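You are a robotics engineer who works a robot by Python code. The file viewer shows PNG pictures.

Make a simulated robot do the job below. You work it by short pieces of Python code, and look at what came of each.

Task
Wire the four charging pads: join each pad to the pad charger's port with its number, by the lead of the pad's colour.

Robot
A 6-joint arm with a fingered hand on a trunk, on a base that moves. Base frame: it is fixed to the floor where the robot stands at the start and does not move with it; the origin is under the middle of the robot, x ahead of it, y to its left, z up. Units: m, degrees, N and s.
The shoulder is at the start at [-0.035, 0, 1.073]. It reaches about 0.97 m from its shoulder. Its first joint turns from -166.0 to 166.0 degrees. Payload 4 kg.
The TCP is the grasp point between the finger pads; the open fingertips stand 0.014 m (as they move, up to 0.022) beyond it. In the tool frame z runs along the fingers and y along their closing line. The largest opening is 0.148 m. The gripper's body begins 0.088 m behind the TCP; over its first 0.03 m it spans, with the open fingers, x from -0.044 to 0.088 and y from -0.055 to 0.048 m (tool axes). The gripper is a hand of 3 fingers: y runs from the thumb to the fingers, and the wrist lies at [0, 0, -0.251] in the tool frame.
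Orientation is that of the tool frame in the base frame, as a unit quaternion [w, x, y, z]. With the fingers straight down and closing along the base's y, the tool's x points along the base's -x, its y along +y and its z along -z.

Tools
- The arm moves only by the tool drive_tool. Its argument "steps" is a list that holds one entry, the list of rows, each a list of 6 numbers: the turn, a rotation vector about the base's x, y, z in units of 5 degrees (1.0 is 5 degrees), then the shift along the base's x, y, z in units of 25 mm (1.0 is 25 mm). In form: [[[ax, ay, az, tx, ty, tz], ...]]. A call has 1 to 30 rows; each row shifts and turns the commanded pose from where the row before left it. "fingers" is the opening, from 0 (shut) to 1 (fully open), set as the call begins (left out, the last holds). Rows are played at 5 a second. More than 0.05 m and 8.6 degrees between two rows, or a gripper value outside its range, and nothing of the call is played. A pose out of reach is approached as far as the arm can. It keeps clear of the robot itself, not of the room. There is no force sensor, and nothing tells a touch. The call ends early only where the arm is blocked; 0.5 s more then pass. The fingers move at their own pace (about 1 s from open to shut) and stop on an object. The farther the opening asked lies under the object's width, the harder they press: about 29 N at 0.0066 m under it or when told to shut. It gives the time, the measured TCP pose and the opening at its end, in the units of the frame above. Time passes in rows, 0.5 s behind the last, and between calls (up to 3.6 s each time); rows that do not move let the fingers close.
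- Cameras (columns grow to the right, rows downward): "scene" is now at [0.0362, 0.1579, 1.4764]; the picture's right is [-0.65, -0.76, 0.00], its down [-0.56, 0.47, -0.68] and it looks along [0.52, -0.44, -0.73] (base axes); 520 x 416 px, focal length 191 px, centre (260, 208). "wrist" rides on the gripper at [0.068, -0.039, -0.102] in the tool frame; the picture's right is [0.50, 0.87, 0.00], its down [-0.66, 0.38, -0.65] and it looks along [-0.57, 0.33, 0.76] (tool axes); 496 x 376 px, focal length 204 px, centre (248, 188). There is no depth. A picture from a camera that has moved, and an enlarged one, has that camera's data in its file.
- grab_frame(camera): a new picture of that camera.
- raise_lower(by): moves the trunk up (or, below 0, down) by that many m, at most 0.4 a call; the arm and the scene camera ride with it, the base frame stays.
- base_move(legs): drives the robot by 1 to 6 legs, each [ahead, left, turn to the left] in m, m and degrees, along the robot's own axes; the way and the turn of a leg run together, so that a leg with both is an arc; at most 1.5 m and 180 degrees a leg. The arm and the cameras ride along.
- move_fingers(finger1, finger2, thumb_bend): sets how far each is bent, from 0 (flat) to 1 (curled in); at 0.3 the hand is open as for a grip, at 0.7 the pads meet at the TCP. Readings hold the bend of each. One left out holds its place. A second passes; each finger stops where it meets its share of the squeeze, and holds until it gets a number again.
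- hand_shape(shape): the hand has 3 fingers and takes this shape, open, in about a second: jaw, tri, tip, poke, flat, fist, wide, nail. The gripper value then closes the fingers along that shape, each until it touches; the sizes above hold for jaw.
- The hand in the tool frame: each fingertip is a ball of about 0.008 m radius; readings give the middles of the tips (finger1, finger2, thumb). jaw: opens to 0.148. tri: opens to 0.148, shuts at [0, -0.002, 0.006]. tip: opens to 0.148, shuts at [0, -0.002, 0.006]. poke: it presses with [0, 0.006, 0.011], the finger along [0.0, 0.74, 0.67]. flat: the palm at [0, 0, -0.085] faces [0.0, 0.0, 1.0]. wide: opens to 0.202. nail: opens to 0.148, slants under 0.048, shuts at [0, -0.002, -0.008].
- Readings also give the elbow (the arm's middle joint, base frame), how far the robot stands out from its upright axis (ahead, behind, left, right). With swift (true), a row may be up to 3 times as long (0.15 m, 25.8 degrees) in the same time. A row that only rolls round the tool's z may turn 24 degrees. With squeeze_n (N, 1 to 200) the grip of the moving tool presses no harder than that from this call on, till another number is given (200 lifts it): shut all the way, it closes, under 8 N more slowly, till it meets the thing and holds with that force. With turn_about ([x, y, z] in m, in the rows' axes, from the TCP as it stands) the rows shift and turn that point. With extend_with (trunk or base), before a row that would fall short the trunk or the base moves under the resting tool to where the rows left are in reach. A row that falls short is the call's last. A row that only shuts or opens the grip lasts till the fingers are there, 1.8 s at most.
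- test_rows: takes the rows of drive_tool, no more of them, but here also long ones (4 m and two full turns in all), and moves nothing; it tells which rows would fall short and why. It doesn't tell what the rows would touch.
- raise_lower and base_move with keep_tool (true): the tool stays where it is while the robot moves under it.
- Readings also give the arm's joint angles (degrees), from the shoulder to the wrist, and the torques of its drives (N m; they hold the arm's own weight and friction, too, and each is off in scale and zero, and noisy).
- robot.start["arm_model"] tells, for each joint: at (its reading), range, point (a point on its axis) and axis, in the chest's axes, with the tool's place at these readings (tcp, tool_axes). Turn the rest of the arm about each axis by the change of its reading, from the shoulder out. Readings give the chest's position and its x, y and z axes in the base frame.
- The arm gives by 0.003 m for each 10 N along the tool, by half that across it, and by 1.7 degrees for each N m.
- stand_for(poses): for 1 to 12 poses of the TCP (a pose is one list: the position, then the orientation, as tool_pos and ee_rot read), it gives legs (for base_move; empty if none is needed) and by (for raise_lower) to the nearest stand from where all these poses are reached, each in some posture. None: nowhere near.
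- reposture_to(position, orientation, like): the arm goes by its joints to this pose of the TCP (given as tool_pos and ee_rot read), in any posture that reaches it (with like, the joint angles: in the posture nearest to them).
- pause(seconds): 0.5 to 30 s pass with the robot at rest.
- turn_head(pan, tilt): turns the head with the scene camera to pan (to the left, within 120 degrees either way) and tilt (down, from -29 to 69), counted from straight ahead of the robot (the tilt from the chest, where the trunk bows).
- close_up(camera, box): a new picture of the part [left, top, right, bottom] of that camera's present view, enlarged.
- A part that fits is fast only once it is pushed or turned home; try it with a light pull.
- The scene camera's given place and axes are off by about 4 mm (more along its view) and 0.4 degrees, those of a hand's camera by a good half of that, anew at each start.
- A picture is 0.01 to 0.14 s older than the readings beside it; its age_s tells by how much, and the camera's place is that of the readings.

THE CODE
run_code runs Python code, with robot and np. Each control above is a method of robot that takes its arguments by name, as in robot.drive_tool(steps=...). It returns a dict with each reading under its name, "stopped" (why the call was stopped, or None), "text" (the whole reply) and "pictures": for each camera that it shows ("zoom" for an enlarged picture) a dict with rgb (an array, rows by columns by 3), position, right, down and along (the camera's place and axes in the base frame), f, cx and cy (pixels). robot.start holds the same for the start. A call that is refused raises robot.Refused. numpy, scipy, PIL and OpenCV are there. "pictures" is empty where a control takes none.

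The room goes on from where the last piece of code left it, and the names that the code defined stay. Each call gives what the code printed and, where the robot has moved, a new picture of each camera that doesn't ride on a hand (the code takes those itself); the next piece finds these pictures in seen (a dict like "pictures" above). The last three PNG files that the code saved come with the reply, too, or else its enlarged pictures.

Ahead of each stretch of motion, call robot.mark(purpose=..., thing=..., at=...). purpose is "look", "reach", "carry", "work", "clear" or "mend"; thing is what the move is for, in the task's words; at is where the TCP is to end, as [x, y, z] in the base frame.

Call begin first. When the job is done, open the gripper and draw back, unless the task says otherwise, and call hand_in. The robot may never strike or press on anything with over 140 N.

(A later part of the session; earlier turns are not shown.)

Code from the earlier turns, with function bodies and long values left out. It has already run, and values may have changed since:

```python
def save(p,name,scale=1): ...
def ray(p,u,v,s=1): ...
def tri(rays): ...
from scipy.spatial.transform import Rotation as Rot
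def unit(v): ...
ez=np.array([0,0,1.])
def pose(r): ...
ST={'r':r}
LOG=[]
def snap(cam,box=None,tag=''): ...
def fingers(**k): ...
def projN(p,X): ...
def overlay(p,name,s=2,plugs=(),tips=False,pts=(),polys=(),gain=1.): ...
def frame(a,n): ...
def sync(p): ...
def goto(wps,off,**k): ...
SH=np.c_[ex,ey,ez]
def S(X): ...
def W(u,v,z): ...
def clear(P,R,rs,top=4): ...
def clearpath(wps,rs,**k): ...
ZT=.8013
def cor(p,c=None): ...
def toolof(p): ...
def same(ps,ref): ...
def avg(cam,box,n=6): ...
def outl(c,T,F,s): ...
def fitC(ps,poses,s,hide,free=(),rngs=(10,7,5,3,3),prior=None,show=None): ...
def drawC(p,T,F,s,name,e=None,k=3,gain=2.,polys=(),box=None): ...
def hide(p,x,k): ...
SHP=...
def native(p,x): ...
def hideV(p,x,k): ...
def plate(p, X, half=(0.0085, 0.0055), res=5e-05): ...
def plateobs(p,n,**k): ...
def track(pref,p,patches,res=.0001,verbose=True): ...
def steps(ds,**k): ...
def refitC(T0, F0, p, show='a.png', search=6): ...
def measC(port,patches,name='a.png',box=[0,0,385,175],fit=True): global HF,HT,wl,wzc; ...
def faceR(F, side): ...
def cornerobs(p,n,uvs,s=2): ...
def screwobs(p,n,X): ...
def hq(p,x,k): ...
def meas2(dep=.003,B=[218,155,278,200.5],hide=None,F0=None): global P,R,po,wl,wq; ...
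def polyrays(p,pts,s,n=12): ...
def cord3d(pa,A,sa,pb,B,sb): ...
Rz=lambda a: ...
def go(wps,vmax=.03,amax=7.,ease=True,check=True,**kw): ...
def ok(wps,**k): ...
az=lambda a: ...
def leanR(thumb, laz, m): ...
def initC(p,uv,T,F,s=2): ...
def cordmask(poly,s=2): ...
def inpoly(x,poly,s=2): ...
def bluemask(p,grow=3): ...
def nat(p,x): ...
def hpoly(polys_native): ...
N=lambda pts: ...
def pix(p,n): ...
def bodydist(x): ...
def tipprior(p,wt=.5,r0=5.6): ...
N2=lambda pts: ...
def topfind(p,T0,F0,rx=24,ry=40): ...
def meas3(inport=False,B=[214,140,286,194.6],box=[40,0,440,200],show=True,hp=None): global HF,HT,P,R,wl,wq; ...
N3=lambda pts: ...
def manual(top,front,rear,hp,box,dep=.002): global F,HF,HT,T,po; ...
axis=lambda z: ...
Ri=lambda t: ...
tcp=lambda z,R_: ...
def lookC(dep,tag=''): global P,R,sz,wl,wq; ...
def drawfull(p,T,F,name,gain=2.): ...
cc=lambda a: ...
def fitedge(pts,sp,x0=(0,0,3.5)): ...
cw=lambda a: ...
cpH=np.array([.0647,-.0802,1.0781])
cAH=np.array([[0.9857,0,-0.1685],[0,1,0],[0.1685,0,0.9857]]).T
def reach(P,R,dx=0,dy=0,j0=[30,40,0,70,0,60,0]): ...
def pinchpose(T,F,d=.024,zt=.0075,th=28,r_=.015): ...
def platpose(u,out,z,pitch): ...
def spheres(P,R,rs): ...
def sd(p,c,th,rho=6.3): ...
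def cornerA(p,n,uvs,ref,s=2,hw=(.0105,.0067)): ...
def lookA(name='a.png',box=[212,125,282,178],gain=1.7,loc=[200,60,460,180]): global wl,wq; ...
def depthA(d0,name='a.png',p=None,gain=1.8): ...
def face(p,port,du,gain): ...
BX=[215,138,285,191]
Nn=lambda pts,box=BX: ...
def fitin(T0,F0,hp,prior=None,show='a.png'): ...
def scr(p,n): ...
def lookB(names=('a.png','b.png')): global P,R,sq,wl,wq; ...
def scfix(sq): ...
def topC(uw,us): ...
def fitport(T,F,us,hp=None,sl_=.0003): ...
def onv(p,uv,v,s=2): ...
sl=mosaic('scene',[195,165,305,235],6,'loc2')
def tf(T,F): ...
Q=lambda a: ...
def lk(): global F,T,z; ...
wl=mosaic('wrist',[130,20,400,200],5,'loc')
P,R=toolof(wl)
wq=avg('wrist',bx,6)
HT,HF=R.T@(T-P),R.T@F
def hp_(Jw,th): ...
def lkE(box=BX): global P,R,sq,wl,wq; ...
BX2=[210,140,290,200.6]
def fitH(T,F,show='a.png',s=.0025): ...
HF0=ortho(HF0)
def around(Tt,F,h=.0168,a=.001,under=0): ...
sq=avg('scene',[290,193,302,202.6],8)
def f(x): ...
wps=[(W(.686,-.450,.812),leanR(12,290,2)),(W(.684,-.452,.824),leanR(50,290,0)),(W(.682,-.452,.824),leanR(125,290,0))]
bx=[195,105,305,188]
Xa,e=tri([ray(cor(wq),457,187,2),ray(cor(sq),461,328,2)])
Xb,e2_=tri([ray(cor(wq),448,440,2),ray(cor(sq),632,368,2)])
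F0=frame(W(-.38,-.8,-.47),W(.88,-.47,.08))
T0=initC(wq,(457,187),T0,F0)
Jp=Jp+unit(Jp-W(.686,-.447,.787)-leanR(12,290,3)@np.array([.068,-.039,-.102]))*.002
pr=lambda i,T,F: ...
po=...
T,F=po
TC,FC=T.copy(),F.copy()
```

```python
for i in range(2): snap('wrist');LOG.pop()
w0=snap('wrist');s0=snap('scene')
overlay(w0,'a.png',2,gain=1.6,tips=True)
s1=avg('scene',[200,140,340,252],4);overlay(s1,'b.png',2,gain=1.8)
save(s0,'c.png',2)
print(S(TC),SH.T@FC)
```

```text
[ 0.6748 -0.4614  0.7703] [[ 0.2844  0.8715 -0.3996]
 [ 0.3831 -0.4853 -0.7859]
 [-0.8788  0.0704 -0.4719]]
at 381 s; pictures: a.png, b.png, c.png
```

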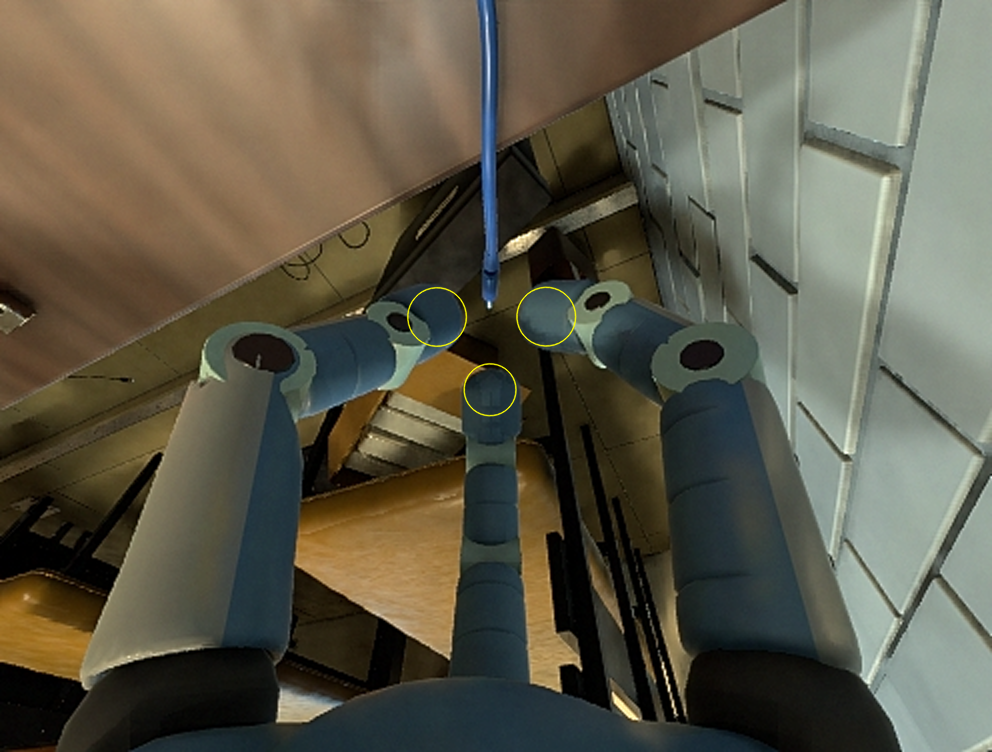

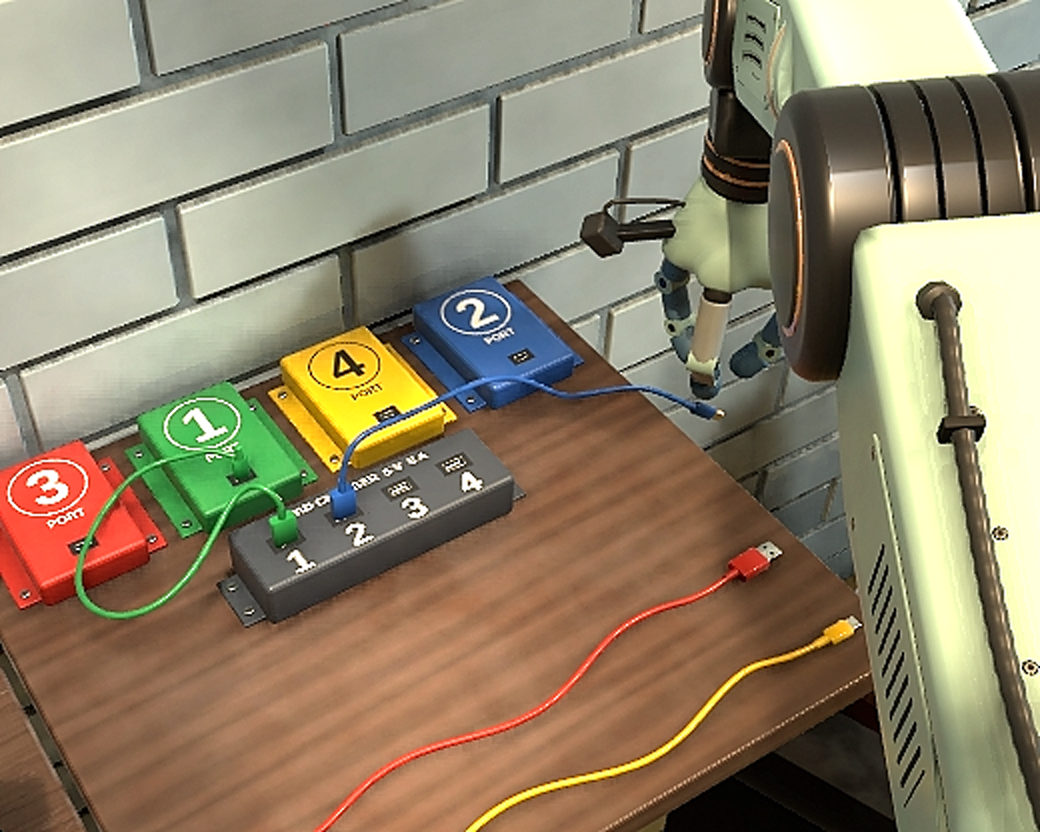

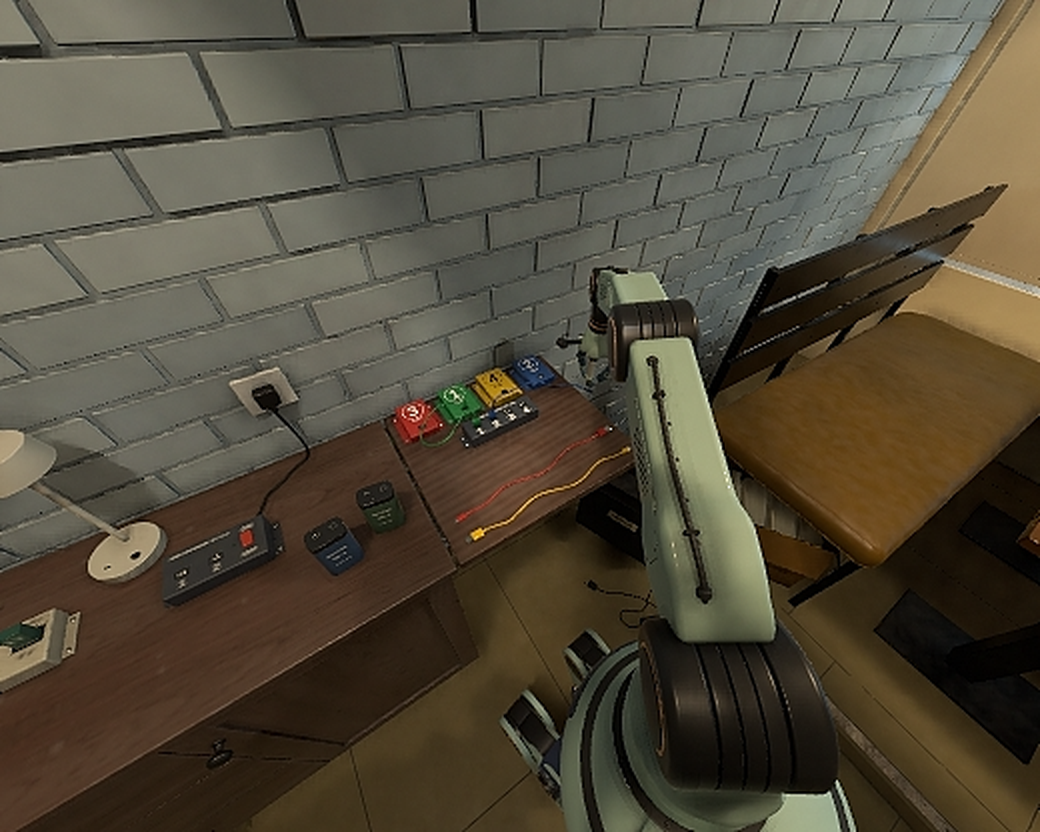

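```python
aC=FC[:,2];upC=-FC[:,0] if FC[2,0]<0 else FC[:,0]
print('axis az',np.degrees(np.arctan2(*S(aC)[[1,0]])),'thin az',np.degrees(np.arctan2(*S(FC[:,1])[[1,0]])))
MID=np.array([.866*.0061,-.5*.0061,.0062])
Xp=TC-aC*.0175-upC*.0005
print('pinch',S(Xp))
for m in (0,4,8,12):
    Rg=leanR(121.5,62,m);Pg=Xp-Rg@MID
    print(m,S(Pg).round(4),reach(Pg,Rg),clear(Pg,Rg,[.0195,.05,.0195],2),'tool frame plug',(Rg.T@FC).round(2).tolist())
for u_ in (.60,.64):
  for laz in (215,230,245,260):
    for m in (54,35,18,0):
        Rg=leanR(laz-120,laz,m);X_=W(u_,-.399,ZT+.0175);Pg=X_-Rg@MID
        print(u_,laz,m,reach(Pg,Rg),clear(Pg,Rg,[.0122,.05,.0122],2))
```

```text
axis az -116.9486613867667 thin az -29.11368612252655
pinch [ 0.6819 -0.4474  0.7781]
0 [ 0.679  -0.4528  0.7843] ([42.0, 64.0, 0.0, 45.0, 7.0, 63.0, 22.0], np.float64(0.0)) [(np.float64(7.4), 'l2', 'shelf'), (np.float64(7.7), 'dj2', 'shelf')] tool frame plug [[0.44, 0.49, -0.75], [-0.18, 0.87, 0.46], [0.88, -0.07, 0.47]]
4 [ 0.6792 -0.4524  0.7847] ([40.0, 64.0, 0.0, 46.0, 3.0, 62.0, 25.0], np.float64(0.0)) [(np.float64(5.1), 'l2', 'shelf'), (np.float64(6.5), 'dj2', 'shelf')] tool frame plug [[0.49, 0.49, -0.72], [-0.21, 0.87, 0.44], [0.84, -0.07, 0.53]]
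8 [ 0.6794 -0.452   0.7851] ([39.0, 63.0, 0.0, 47.0, -2.0, 62.0, 29.0], np.float64(0.0)) [(np.float64(2.7), 'l2', 'shelf'), (np.float64(5.3), 'dj2', 'shelf')] tool frame plug [[0.54, 0.48, -0.69], [-0.24, 0.87, 0.42], [0.8, -0.07, 0.59]]
12 [ 0.6797 -0.4515  0.7854] ([37.0, 63.0, 0.0, 47.0, -7.0, 62.0, 33.0], np.float64(0.0)) [(np.float64(0.3), 'l2', 'shelf'), (np.float64(4.2), 'dj2', 'shelf')] tool frame plug [[0.59, 0.48, -0.65], [-0.27, 0.88, 0.4], [0.76, -0.06, 0.64]]
0.6 215 54 ([61.0, 54.0, 0.0, 89.0, 76.0, 66.0, -24.0], np.float64(0.0)) [(np.float64(6.5), 'tip1', 'shelf'), (np.float64(8.0), 'cap1', 'shelf')]
0.6 215 35 ([56.0, 46.0, 0.0, 90.0, 60.0, 52.0, -7.0], np.float64(0.0)) [(np.float64(10.5), 'tip2', 'shelf'), (np.float64(10.8), 'tip0', 'shelf')]
0.6 215 18 ([50.0, 43.0, 0.0, 88.0, 37.0, 45.0, 17.0], np.float64(0.0)) [(np.float64(10.6), 'tip2', 'shelf'), (np.float64(10.8), 'tip0', 'shelf')]
0.6 215 0 ([42.0, 44.0, 0.0, 82.0, 9.0, 48.0, 45.0], np.float64(0.0)) [(np.float64(10.6), 'tip2', 'shelf'), (np.float64(10.8), 'tip0', 'shelf')]
0.6 230 54 ([60.0, 60.0, 0.0, 74.0, 63.0, 76.0, -20.0], np.float64(0.0)) [(np.float64(10.5), 'tip0', 'shelf'), (np.float64(10.5), 'tip2', 'shelf')]
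0.6 230 35 ([56.0, 51.0, 0.0, 80.0, 50.0, 62.0, -10.0], np.float64(0.0)) [(np.float64(10.5), 'tip2', 'shelf'), (np.float64(10.6), 'tip0', 'shelf')]
0.6 230 18 ([50.0, 46.0, 0.0, 82.0, 33.0, 52.0, 6.0], np.float64(0.0)) [(np.float64(10.6), 'tip0', 'shelf'), (np.float64(10.6), 'tip2', 'shelf')]
0.6 230 0 ([42.0, 44.0, 0.0, 81.0, 9.0, 48.0, 30.0], np.float64(0.0)) [(np.float64(10.6), 'tip0', 'shelf'), (np.float64(10.6), 'tip2', 'shelf')]
0.6 245 54 ([59.0, 68.0, 0.0, 56.0, 54.0, 89.0, -18.0], np.float64(0.0)) [(np.float64(10.5), 'tip0', 'shelf'), (np.float64(10.5), 'tip2', 'shelf')]
0.6 245 35 ([55.0, 56.0, 0.0, 68.0, 42.0, 72.0, -14.0], np.float64(0.0)) [(np.float64(10.5), 'tip0', 'shelf'), (np.float64(10.5), 'tip2', 'shelf')]
0.6 245 18 ([50.0, 49.0, 0.0, 76.0, 29.0, 59.0, -4.0], np.float64(0.0)) [(np.float64(10.6), 'tip0', 'shelf'), (np.float64(10.6), 'tip2', 'shelf')]
0.6 245 0 ([42.0, 44.0, 0.0, 81.0, 9.0, 48.0, 15.0], np.float64(0.0)) [(np.float64(10.6), 'tip0', 'shelf'), (np.float64(10.6), 'tip2', 'shelf')]
0.6 260 54 ([56.0, 80.0, 0.0, 28.0, 48.0, 106.0, -15.0], np.float64(0.0)) [(np.float64(10.5), 'tip0', 'shelf'), (np.float64(10.5), 'tip2', 'shelf')]
0.6 260 35 ([53.0, 62.0, 0.0, 55.0, 35.0, 83.0, -19.0], np.float64(0.0)) [(np.float64(10.5), 'tip0', 'shelf'), (np.float64(10.5), 'tip2', 'shelf')]
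0.6 260 18 ([49.0, 52.0, 0.0, 69.0, 25.0, 65.0, -14.0], np.float64(0.0)) [(np.float64(10.6), 'tip0', 'shelf'), (np.float64(10.6), 'tip2', 'shelf')]
0.6 260 0 ([42.0, 44.0, 0.0, 80.0, 9.0, 49.0, -0.0], np.float64(0.0)) [(np.float64(10.6), 'tip0', 'shelf'), (np.float64(10.6), 'tip2', 'shelf')]
0.64 215 54 ([58.0, 56.0, 0.0, 83.0, 76.0, 65.0, -19.0], np.float64(0.0)) [(np.float64(6.5), 'tip1', 'shelf'), (np.float64(8.0), 'cap1', 'shelf')]
0.64 215 35 ([53.0, 49.0, 0.0, 83.0, 58.0, 52.0, -1.0], np.float64(0.0)) [(np.float64(10.5), 'tip2', 'shelf'), (np.float64(10.8), 'tip0', 'shelf')]
0.64 215 18 ([47.0, 46.0, 0.0, 80.0, 34.0, 47.0, 23.0], np.float64(0.0)) [(np.float64(10.6), 'tip2', 'shelf'), (np.float64(10.8), 'tip0', 'shelf')]
0.64 215 0 ([40.0, 48.0, 0.0, 72.0, 8.0, 53.0, 48.0], np.float64(0.0)) [(np.float64(10.6), 'tip2', 'shelf'), (np.float64(10.8), 'tip0', 'shelf')]
0.64 230 54 ([58.0, 63.0, 0.0, 66.0, 64.0, 77.0, -15.0], np.float64(0.0)) [(np.float64(10.5), 'tip0', 'shelf'), (np.float64(10.5), 'tip2', 'shelf')]
0.64 230 35 ([53.0, 54.0, 0.0, 72.0, 49.0, 63.0, -4.0], np.float64(0.0)) [(np.float64(10.5), 'tip2', 'shelf'), (np.float64(10.6), 'tip0', 'shelf')]
0.64 230 18 ([47.0, 50.0, 0.0, 73.0, 31.0, 55.0, 11.0], np.float64(0.0)) [(np.float64(10.6), 'tip0', 'shelf'), (np.float64(10.6), 'tip2', 'shelf')]
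0.64 230 0 ([40.0, 48.0, 0.0, 71.0, 8.0, 53.0, 33.0], np.float64(0.0)) [(np.float64(10.6), 'tip0', 'shelf'), (np.float64(10.6), 'tip2', 'shelf')]
0.64 245 54 ([56.0, 73.0, 0.0, 44.0, 55.0, 91.0, -11.0], np.float64(0.0)) [(np.float64(10.5), 'tip0', 'shelf'), (np.float64(10.5), 'tip2', 'shelf')]
0.64 245 35 ([52.0, 61.0, 0.0, 58.0, 42.0, 75.0, -9.0], np.float64(0.0)) [(np.float64(10.5), 'tip0', 'shelf'), (np.float64(10.5), 'tip2', 'shelf')]
0.64 245 18 ([47.0, 53.0, 0.0, 66.0, 28.0, 62.0, 1.0], np.float64(0.0)) [(np.float64(10.6), 'tip0', 'shelf'), (np.float64(10.6), 'tip2', 'shelf')]
0.64 245 0 ([40.0, 48.0, 0.0, 71.0, 8.0, 54.0, 18.0], np.float64(0.0)) [(np.float64(10.6), 'tip0', 'shelf'), (np.float64(10.6), 'tip2', 'shelf')]
0.64 260 54 ([55.0, 87.0, 0.0, 12.0, 51.0, 106.0, -6.0], np.float64(0.077)) [(np.float64(10.5), 'tip0', 'shelf'), (np.float64(10.5), 'tip2', 'shelf')]
0.64 260 35 ([51.0, 69.0, 0.0, 40.0, 36.0, 88.0, -13.0], np.float64(0.0)) [(np.float64(10.5), 'tip0', 'shelf'), (np.float64(10.5), 'tip2', 'shelf')]
0.64 260 18 ([47.0, 57.0, 0.0, 58.0, 24.0, 70.0, -10.0], np.float64(0.0)) [(np.float64(10.6), 'tip0', 'shelf'), (np.float64(10.6), 'tip2', 'shelf')]
0.64 260 0 ([40.0, 49.0, 0.0, 70.0, 8.0, 54.0, 3.0], np.float64(0.0)) [(np.float64(10.6), 'tip0', 'shelf'), (np.float64(10.6), 'tip2', 'shelf')]
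at 381 s; pictures: none, as the robot has not moved
```

```python
Rg=leanR(121.5,62,4);Pg=Xp-Rg@MID
robot.mark(purpose='mend',thing='blue lead, small plug',at=Pg.tolist())
off=sync(w0);print(off[0]*1000,np.degrees(Rot.from_matrix(off[1]).as_rotvec()))
fingers(finger2=.43)
goto([(Pg,Rg)],off,vmax=.012,amax=4,squeeze_n=5)
lkE(BX2)
drawC(wq,TC,FC,SHP,'c.png',gain=2.5)
print(S(P),[S(P+R@t).round(4) for t in wl['tips']])
```

```text
[ 1.2293 -0.6548  0.8612] [ 0.1927 -0.0219  0.0171]
None t 382.7 pos [0.6168, -0.5393, 0.8235] bend [0.64, 0.58, 0.64] tips [[0.0171, 0.009, 0.0058], [-0.026, 0.0154, 0.0071], [0.0007, -0.0195, 0.0057]]
rows 4 t 384.0 pos [ 0.6131 -0.5382  0.7847] err mm [-1.   1.3 -0.9] deg [ 0.14 -0.11  0.15] j [40.1, 63.4, 0.0, 46.1, 2.9, 62.8, 24.9] tq [3.48, -25.57, 0.28, -7.14, 0.0, -0.14, -0.02] bend [0.64, 0.5, 0.64] tips [[0.0171, 0.009, 0.0058], [-0.0381, 0.0217, 0.0084], [0.0007, -0.0195, 0.0057]]
[ 0.6789 -0.4517  0.7847] [array([ 0.6979, -0.4507,  0.7782]), array([ 0.6577, -0.4906,  0.7791]), array([ 0.669 , -0.4351,  0.7783])]
at 384 s; pictures: scene, a.png, b.png, c.png
```

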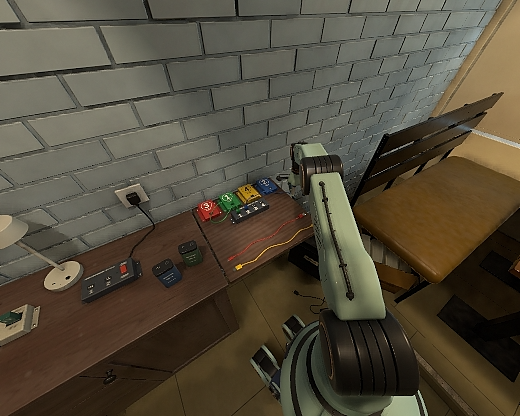

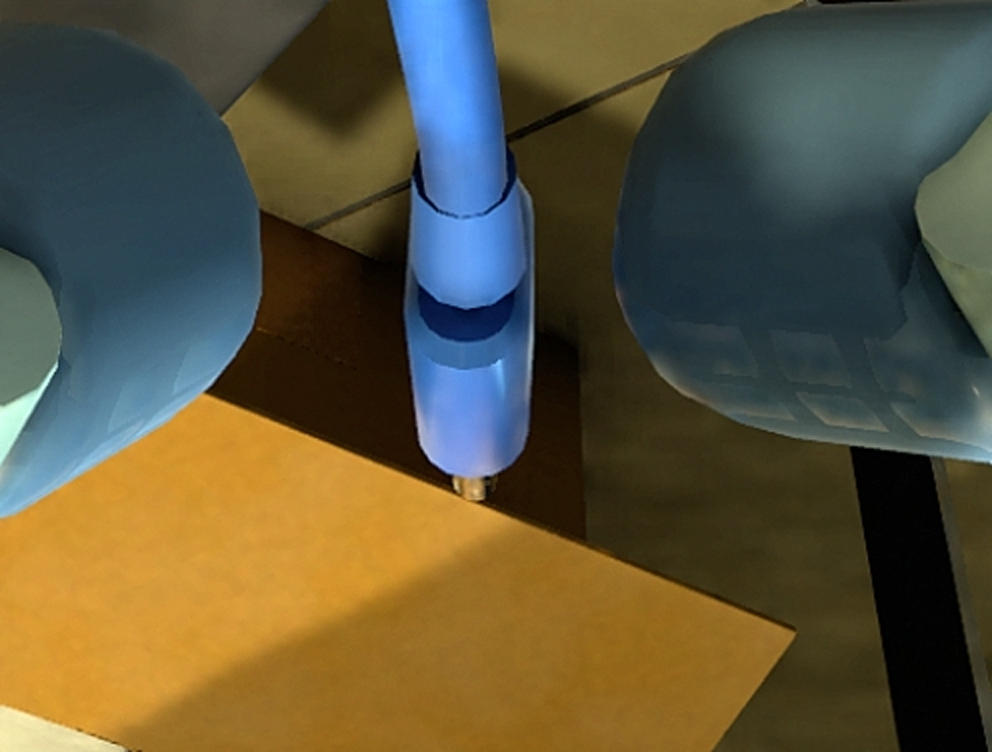

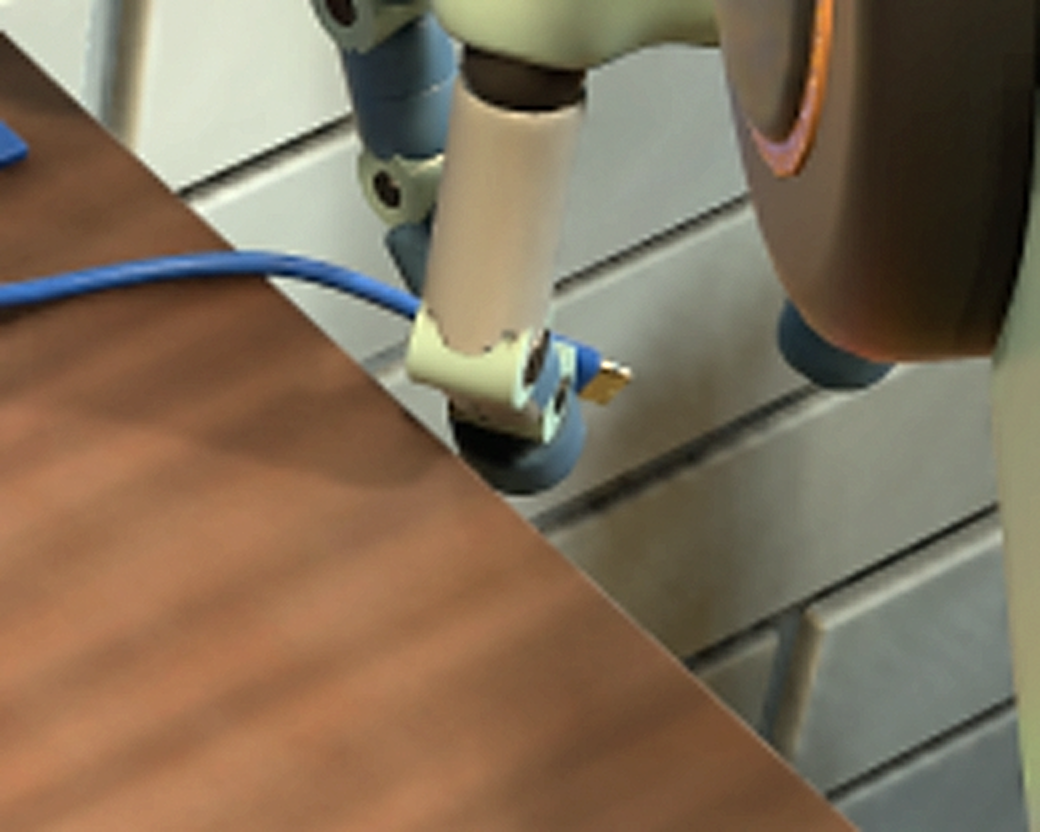

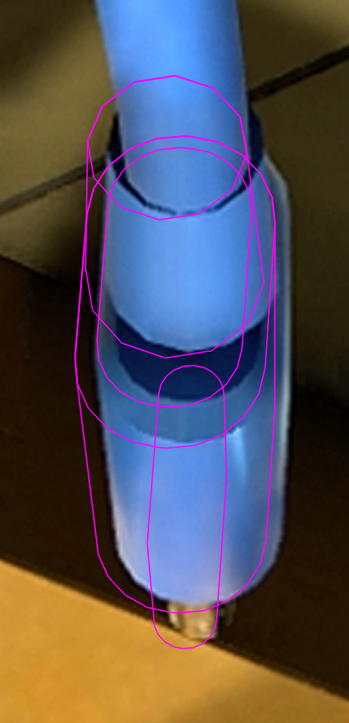

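```python
fingers(finger1=.695,thumb_bend=.695)
lkE(BX2)
print([S(P+R@t).round(4) for t in wl['tips']])
```

```text
None t 385.3 pos [0.6132, -0.5382, 0.7848] bend [0.67, 0.44, 0.68] tips [[0.0107, 0.0063, 0.0063], [-0.0473, 0.0275, 0.0064], [-0.0006, -0.0125, 0.0057]]
[array([ 0.6912, -0.4518,  0.7781]), array([ 0.6532, -0.5003,  0.7819]), array([ 0.6717, -0.4418,  0.7787])]
at 385 s; pictures: scene, a.png, b.png, c.png
```

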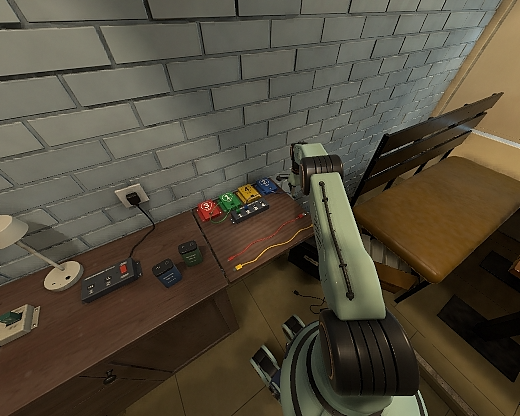

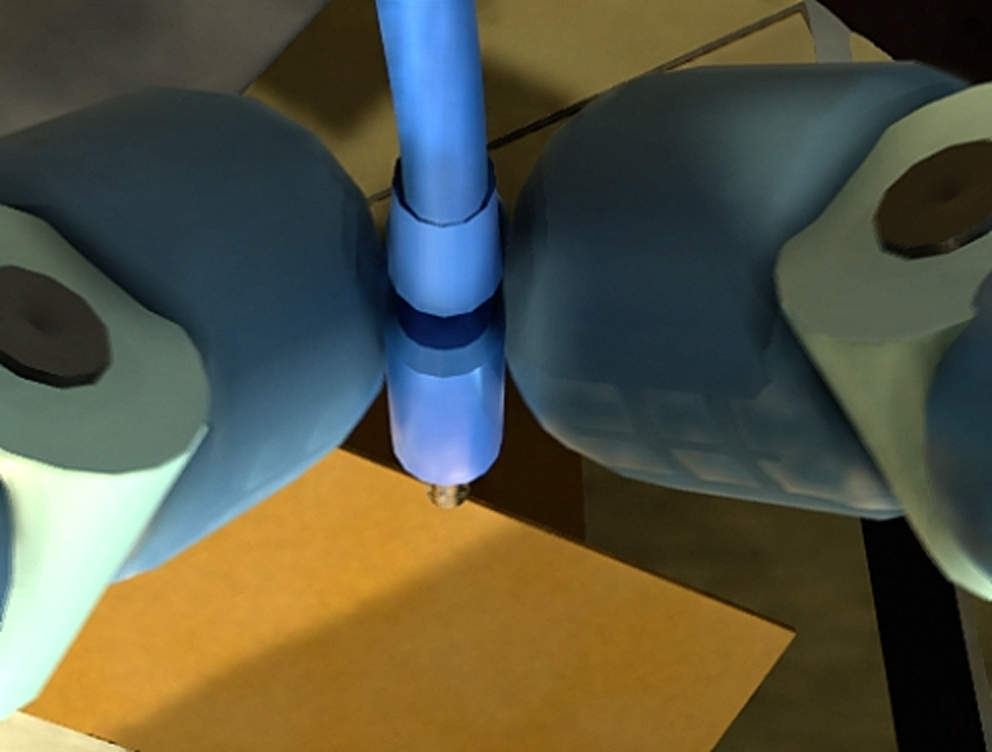

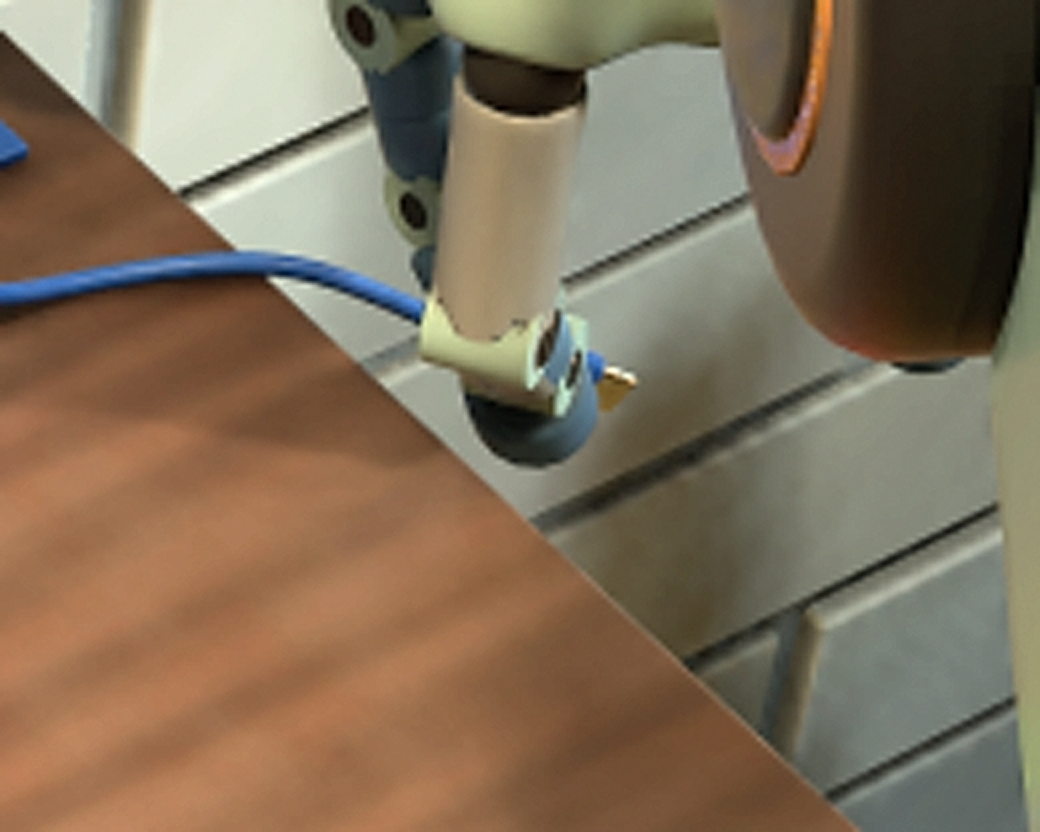

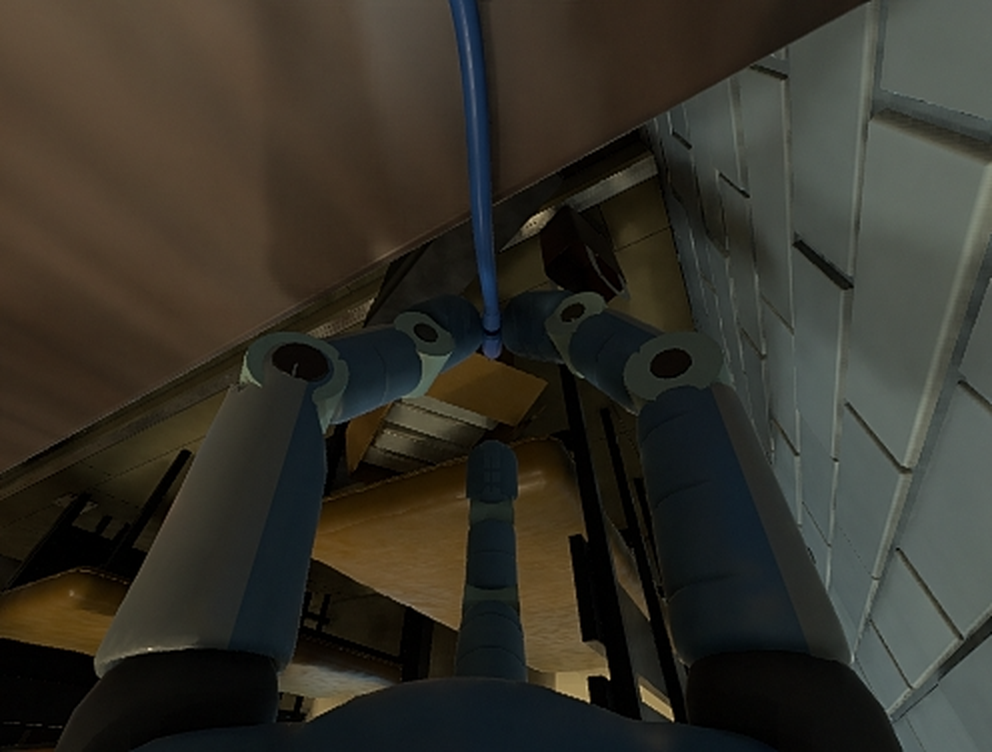

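```python
P,R=toolof(wl)
mid=P+R@((wl['tips'][0]+wl['tips'][2])/2);thin=unit(R@(wl['tips'][0]-wl['tips'][2]))
F0=frame(FC[:,2]-thin*(thin@FC[:,2]),thin);T0=mid+F0[:,2]*.0175
def natpoly(pts,box,s=2):
    k=(box[2]-box[0])/496;return np.array(pts)/s*k+box[:2]
HPOLY=[natpoly([(0,60),(300,100),(384,240),(384,380),(330,470),(0,700)],BX2),natpoly([(992,40),(600,70),(507,220),(507,370),(560,450),(992,600)],BX2)]
pr_=lambda i,T,F:np.tile(np.r_[((T-mid)@F[:,1])/.0003,np.cross(F[:,1],thin)/.05],3)
(po,),_=fitC([wq],[(T0,F0)],SHP,hpoly(HPOLY),rngs=(12,8,5,3),show=['a.png'],prior=pr_);T,F=po
Tt=T+unit(T-cor(wq)['position'])*.0025
print('raw pinch in plug frame',(F.T@(mid-T)*1000).round(1),'corr',(F.T@(mid-Tt)*1000).round(1),'angle',np.degrees(np.arccos((R.T@F)[2,2])),(R.T@F).round(3))
overlay(sq,'b.png',2,gain=2.2,pts=[T,Tt,T+F[:,0]*.004,T-F[:,0]*.004,Tt+F[:,0]*.004,Tt-F[:,0]*.004])
```

```text
med res 0.31 n 268 {}
raw pinch in plug frame [ -0.7  -0.1 -21.1] corr [ -1.6  -0.  -23.4] angle 58.68454521995154 [[ 0.452  0.496 -0.741]
 [-0.257  0.868  0.425]
 [ 0.854 -0.002  0.52 ]]
at 385 s; pictures: a.png, b.png
```

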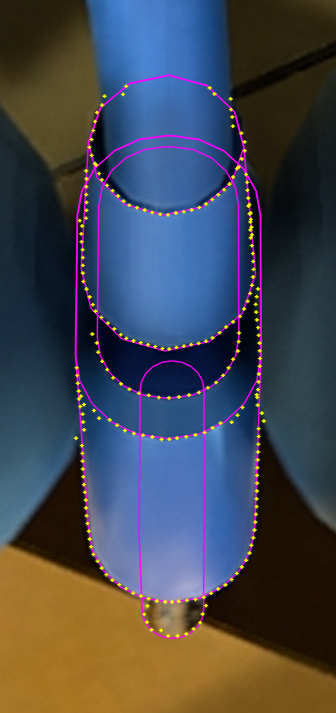

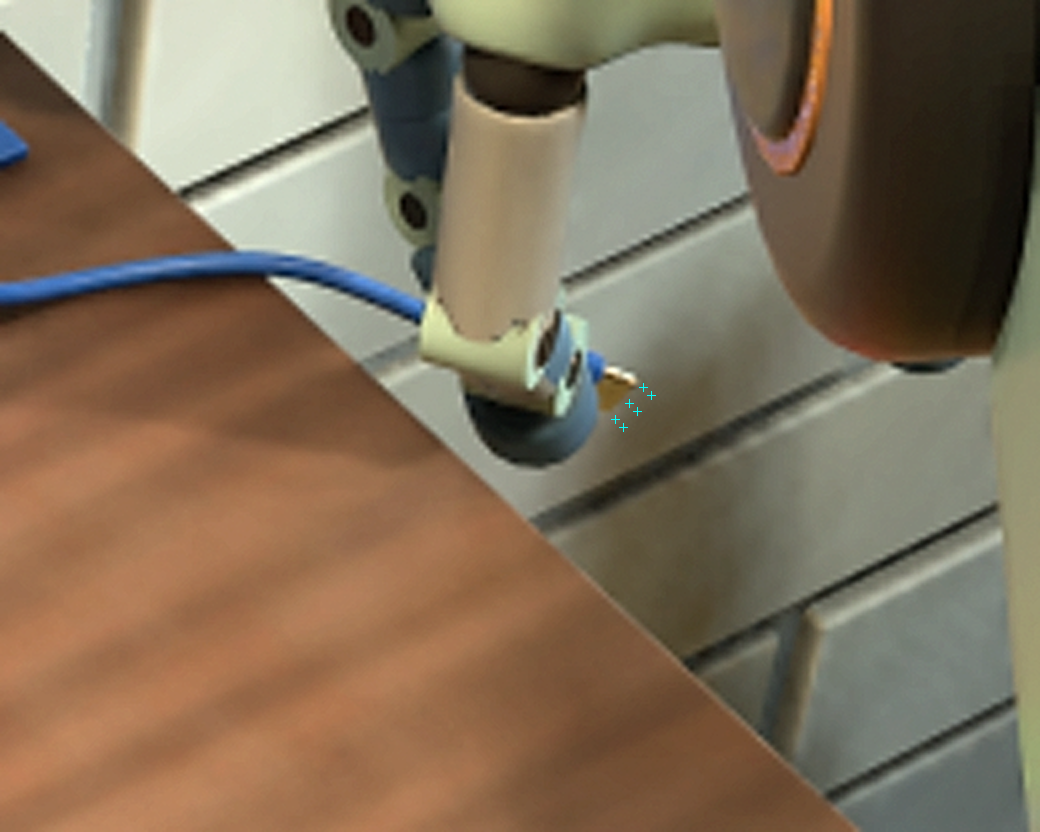

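```python
HF=R.T@F;MID=R.T@(mid-P);HT=MID+HF[:,2]*.0185
def pinchat(X,laz,m):
    Rg=leanR(laz-120,laz,m);return X-Rg@MID,Rg
Xs=W(.62,-.399,ZT+.0185)
wps=[pinchat(W(.672,-.445,.812),240,10),pinchat(W(.64,-.418,.834),236,40),pinchat(Xs+ez*.005,235,58.7)]
print(clearpath(wps,[.0125,.055,.0125],vmax=.02,amax=6),ok(wps,vmax=.02,amax=6),S(wps[-1][1]@HF[:,2]))
off=sync(wl)
robot.mark(purpose='mend',thing='blue lead, small plug',at=wps[-1][0].tolist())
goto(wps,off,vmax=.02,amax=6)
for i in range(3): snap('wrist');LOG.pop()
wq=avg('wrist',BX2,5);wl=snap('wrist',tag='loc');same([wq],wl);P,R=toolof(wl)
drawC(wq,P+R@(HT+HF[:,2]*.0026),R@HF,SHP,'a.png',gain=2.5)
u_=projN(cor(sl),Xs)/6+[195,165];print(u_)
sq=avg('scene',[u_[0]-15,u_[1]-12,u_[0]+15,u_[1]+12],6);overlay(sq,'b.png',2,gain=2,pts=[P+R@HT,P+R@MID])
overlay(wl,'c.png',2,gain=1.8)
print(S(P+R@MID),S(P+R@HT))
```

```text
[(np.float64(8.8), 'l2', 'shelf', 0), (np.float64(13.3), 'dj2', 'shelf', 1), (np.float64(13.3), 'tip1', 'shelf', 11)] every row is in reach [-0.0022  0.0019 -1.    ]
rows 11 t 388.0 pos [ 0.5576 -0.4864  0.8222] err mm [ 0.4 -0.9 -1.5] deg [-0.09 -0.02  0.11] j [59.4, 65.6, 0.0, 62.3, 63.0, 84.3, -17.1] tq [4.33, -23.25, 0.24, -6.07, 0.69, 0.67, 0.04] bend [0.68, 0.43, 0.69] tips [[0.0097, 0.0055, 0.0069], [-0.0505, 0.029, 0.007], [0.0005, -0.01, 0.006]]
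[295.8263 200.129 ]
[ 0.6201 -0.4008  0.8236] [ 0.62   -0.4008  0.8051]
at 388 s; pictures: scene, a.png, b.png, c.png
```

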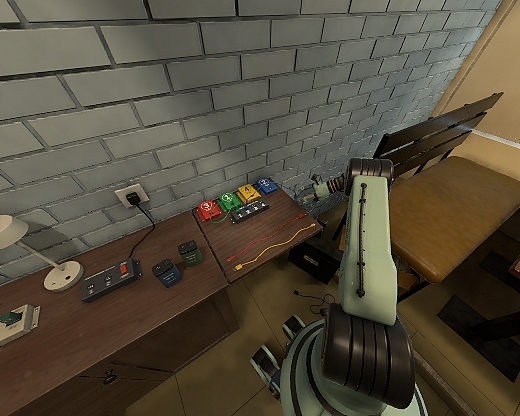

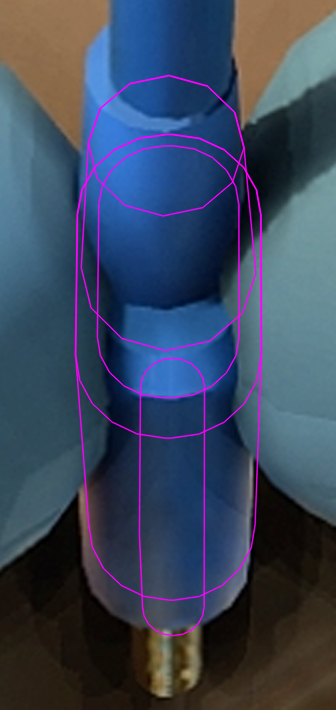

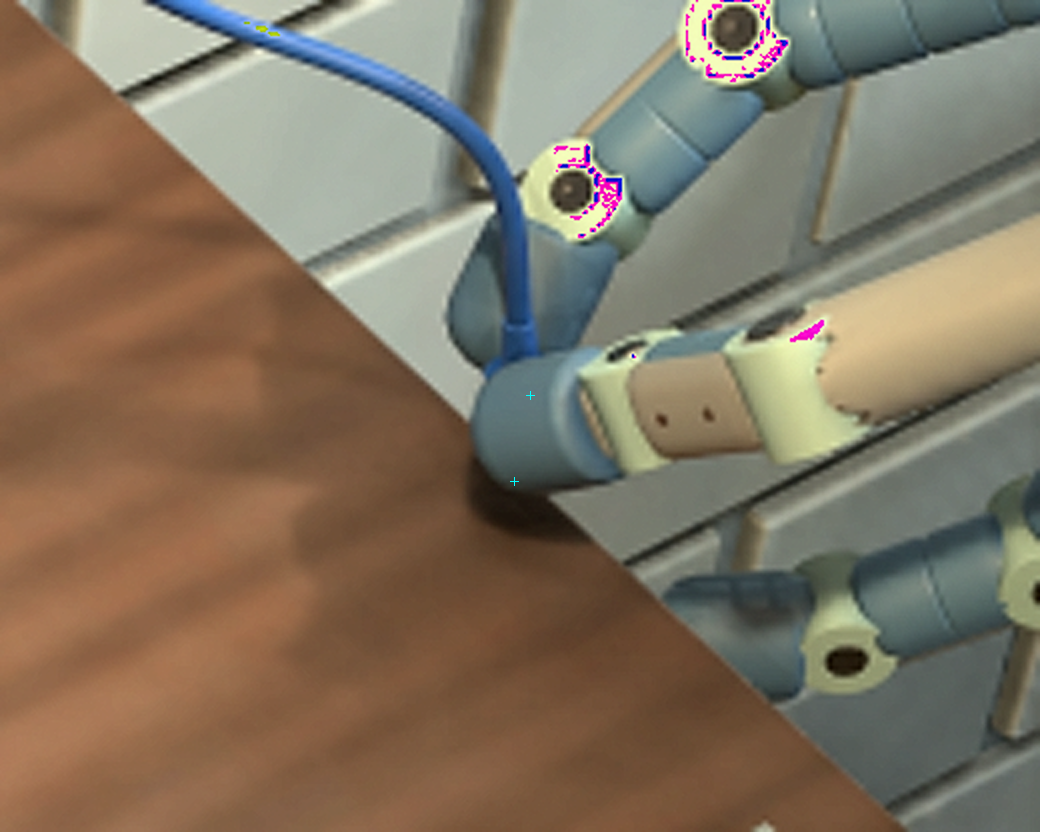

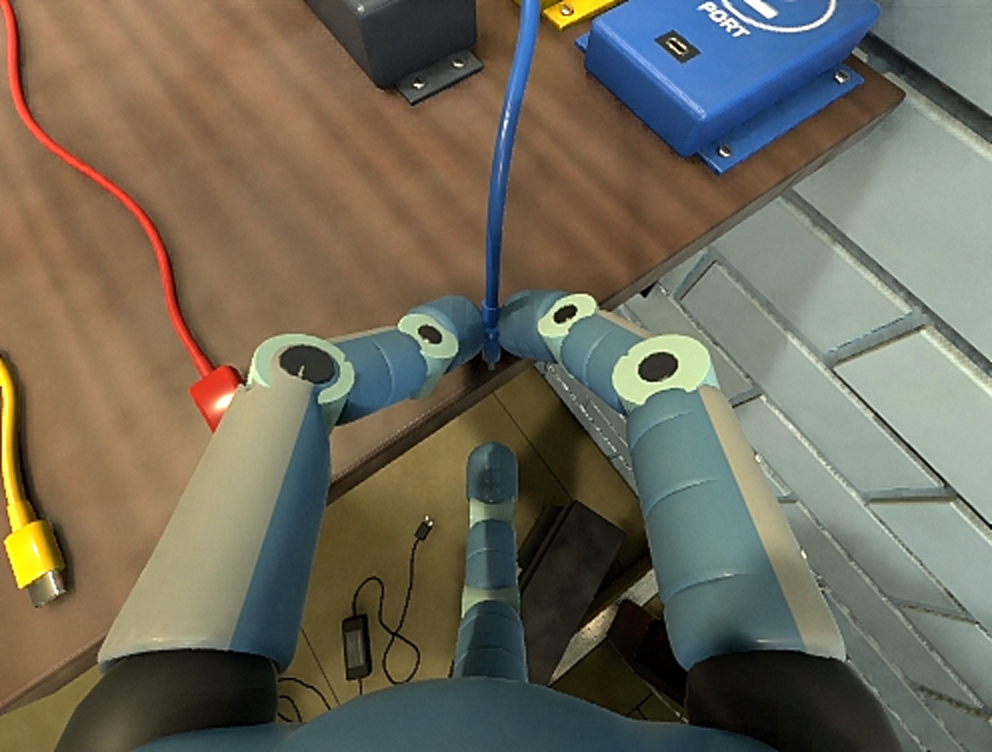

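```python
overlay(wq,'b.png',2,gain=2.5)
mid=P+R@((wl['tips'][0]+wl['tips'][2])/2);thin=unit(R@(wl['tips'][0]-wl['tips'][2]))
HPOLY=[natpoly([(0,60),(300,100),(400,240),(425,330),(415,390),(330,470),(0,700)],BX2),natpoly([(992,40),(600,70),(500,220),(478,320),(490,390),(560,450),(992,600)],BX2)]
res_=[]
for ang in (-10,-18):
    F0=Rot.from_rotvec(R@HF[:,1]*np.radians(ang)).as_matrix()@R@HF
    print(np.degrees(np.arccos((R.T@F0)[2,2])))
    T0=initC(wq,(440,140),P+R@HT,F0)
    (po,),_=fitC([wq],[(T0,F0)],SHP,hpoly(HPOLY),rngs=(16,12,8,5,3),show=['a.png']);T,F=po
    print('raw pinch in plug frame',(F.T@(mid-T)*1000).round(1),'angle',np.degrees(np.arccos((R.T@F)[2,2])),(SH.T@F).round(3),S(T))
overlay(sq,'c.png',2,gain=1.8,pts=[T,T-F[:,2]*.0327,T-F[:,2]*.0238,T-F[:,2]*.0228+F[:,0]*.005,T-F[:,2]*.0228-F[:,0]*.005])
```

```text
68.68452997890734
med res 0.25 n 176 {}
raw pinch in plug frame [ -0.4   1.  -20.5] angle 68.52955128413755 [[ 0.492  0.863 -0.112]
 [ 0.853 -0.504 -0.135]
 [-0.173 -0.029 -0.984]] [ 0.6179 -0.403   0.8029]
76.68451925495854
med res 0.38 n 180 {}
raw pinch in plug frame [ -1.2   1.  -22.8] angle 78.73498020155837 [[ 0.548  0.812 -0.202]
 [ 0.761 -0.584 -0.282]
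 [-0.347  0.001 -0.938]] [ 0.6161 -0.406   0.8013]
at 388 s; pictures: b.png, a.png, c.png
```

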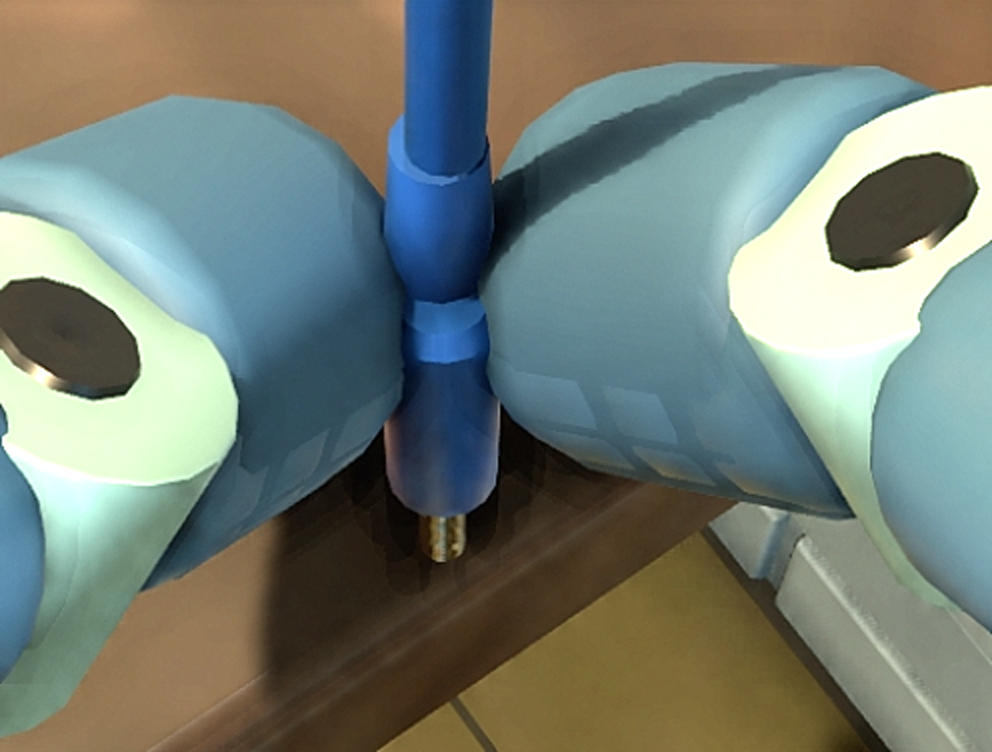

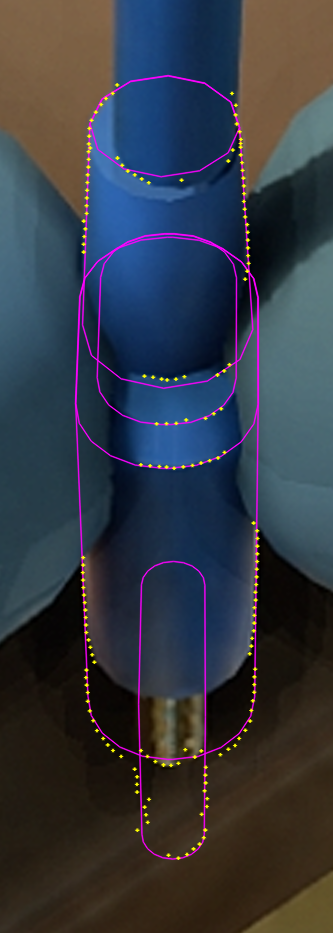

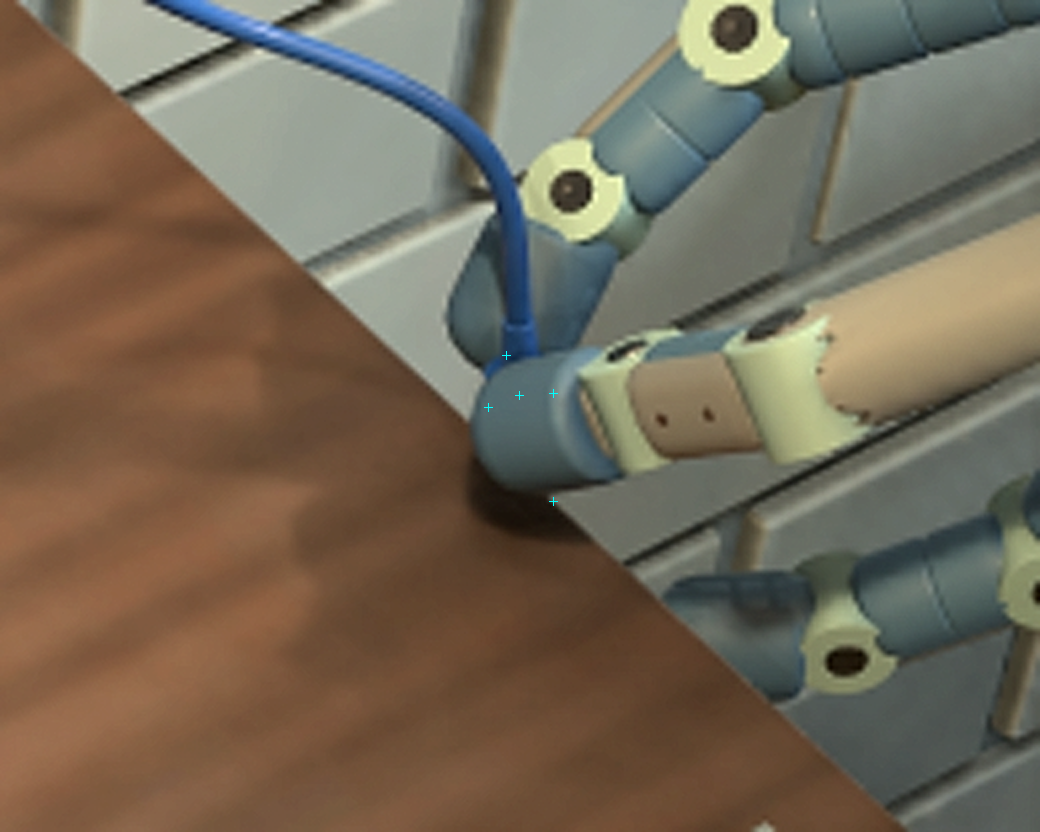

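```python
print(sq['position'],sl['position'],sq['along'],sl['along'])
same([sq],sl)
F0=Rot.from_rotvec(R@HF[:,1]*np.radians(-10)).as_matrix()@R@HF
T0=initC(wq,(440,140),P+R@HT,F0)
(po,),_=fitC([wq],[(T0,F0)],SHP,hpoly(HPOLY),rngs=(16,12,8,5,3),show=['a.png']);T,F=po
X_,e_=tri([ray(cor(wq),440,146,2),ray(cor(sq),519,327,2)]);print('relief top',S(X_),e_,'fit',S(T-F[:,2]*.0327),'pinch',S(mid),(F.T@(mid-(X_+F[:,2]*.0327))*1000).round(1))
T2=X_+F[:,2]*.0327
overlay(sq,'c.png',2,gain=1.8,pts=[T,T-F[:,2]*.0327,T-F[:,2]*.0228+F[:,0]*.005,T-F[:,2]*.0228-F[:,0]*.005,P+R@wl['tips'][2],P+R@wl['tips'][0]],polys=[np.array([W(.5,-.405,ZT),W(.75,-.405,ZT)])])
overlay(wq,'b.png',2,gain=2.5,pts=[P+R@wl['tips'][2],P+R@wl['tips'][0],mid,T],polys=[np.array([W(.6,-.405,ZT),W(.64,-.405,ZT)])],tips=True)
print(wl['tips'],S(T),S(T2))
```

```text
[0.1655 0.0773 1.475 ] [0.1656 0.0775 1.475 ] [ 0.5194 -0.4414 -0.7317] [ 0.5194 -0.4415 -0.7317]
med res 0.25 n 176 {}
relief top [ 0.6223 -0.3986  0.8361] [0.0010330515791886537, 0.0010330515791886832] fit [ 0.6215 -0.3985  0.8351] pinch [ 0.6208 -0.4011  0.8231] [ -0.5   0.4 -19.4]
[[ 0.0097  0.0055  0.0069]
 [-0.0505  0.029   0.007 ]
 [ 0.0005 -0.01    0.006 ]] [ 0.6179 -0.403   0.8029] [ 0.6186 -0.4031  0.8039]
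at 388 s; pictures: a.png, c.png, b.png
```

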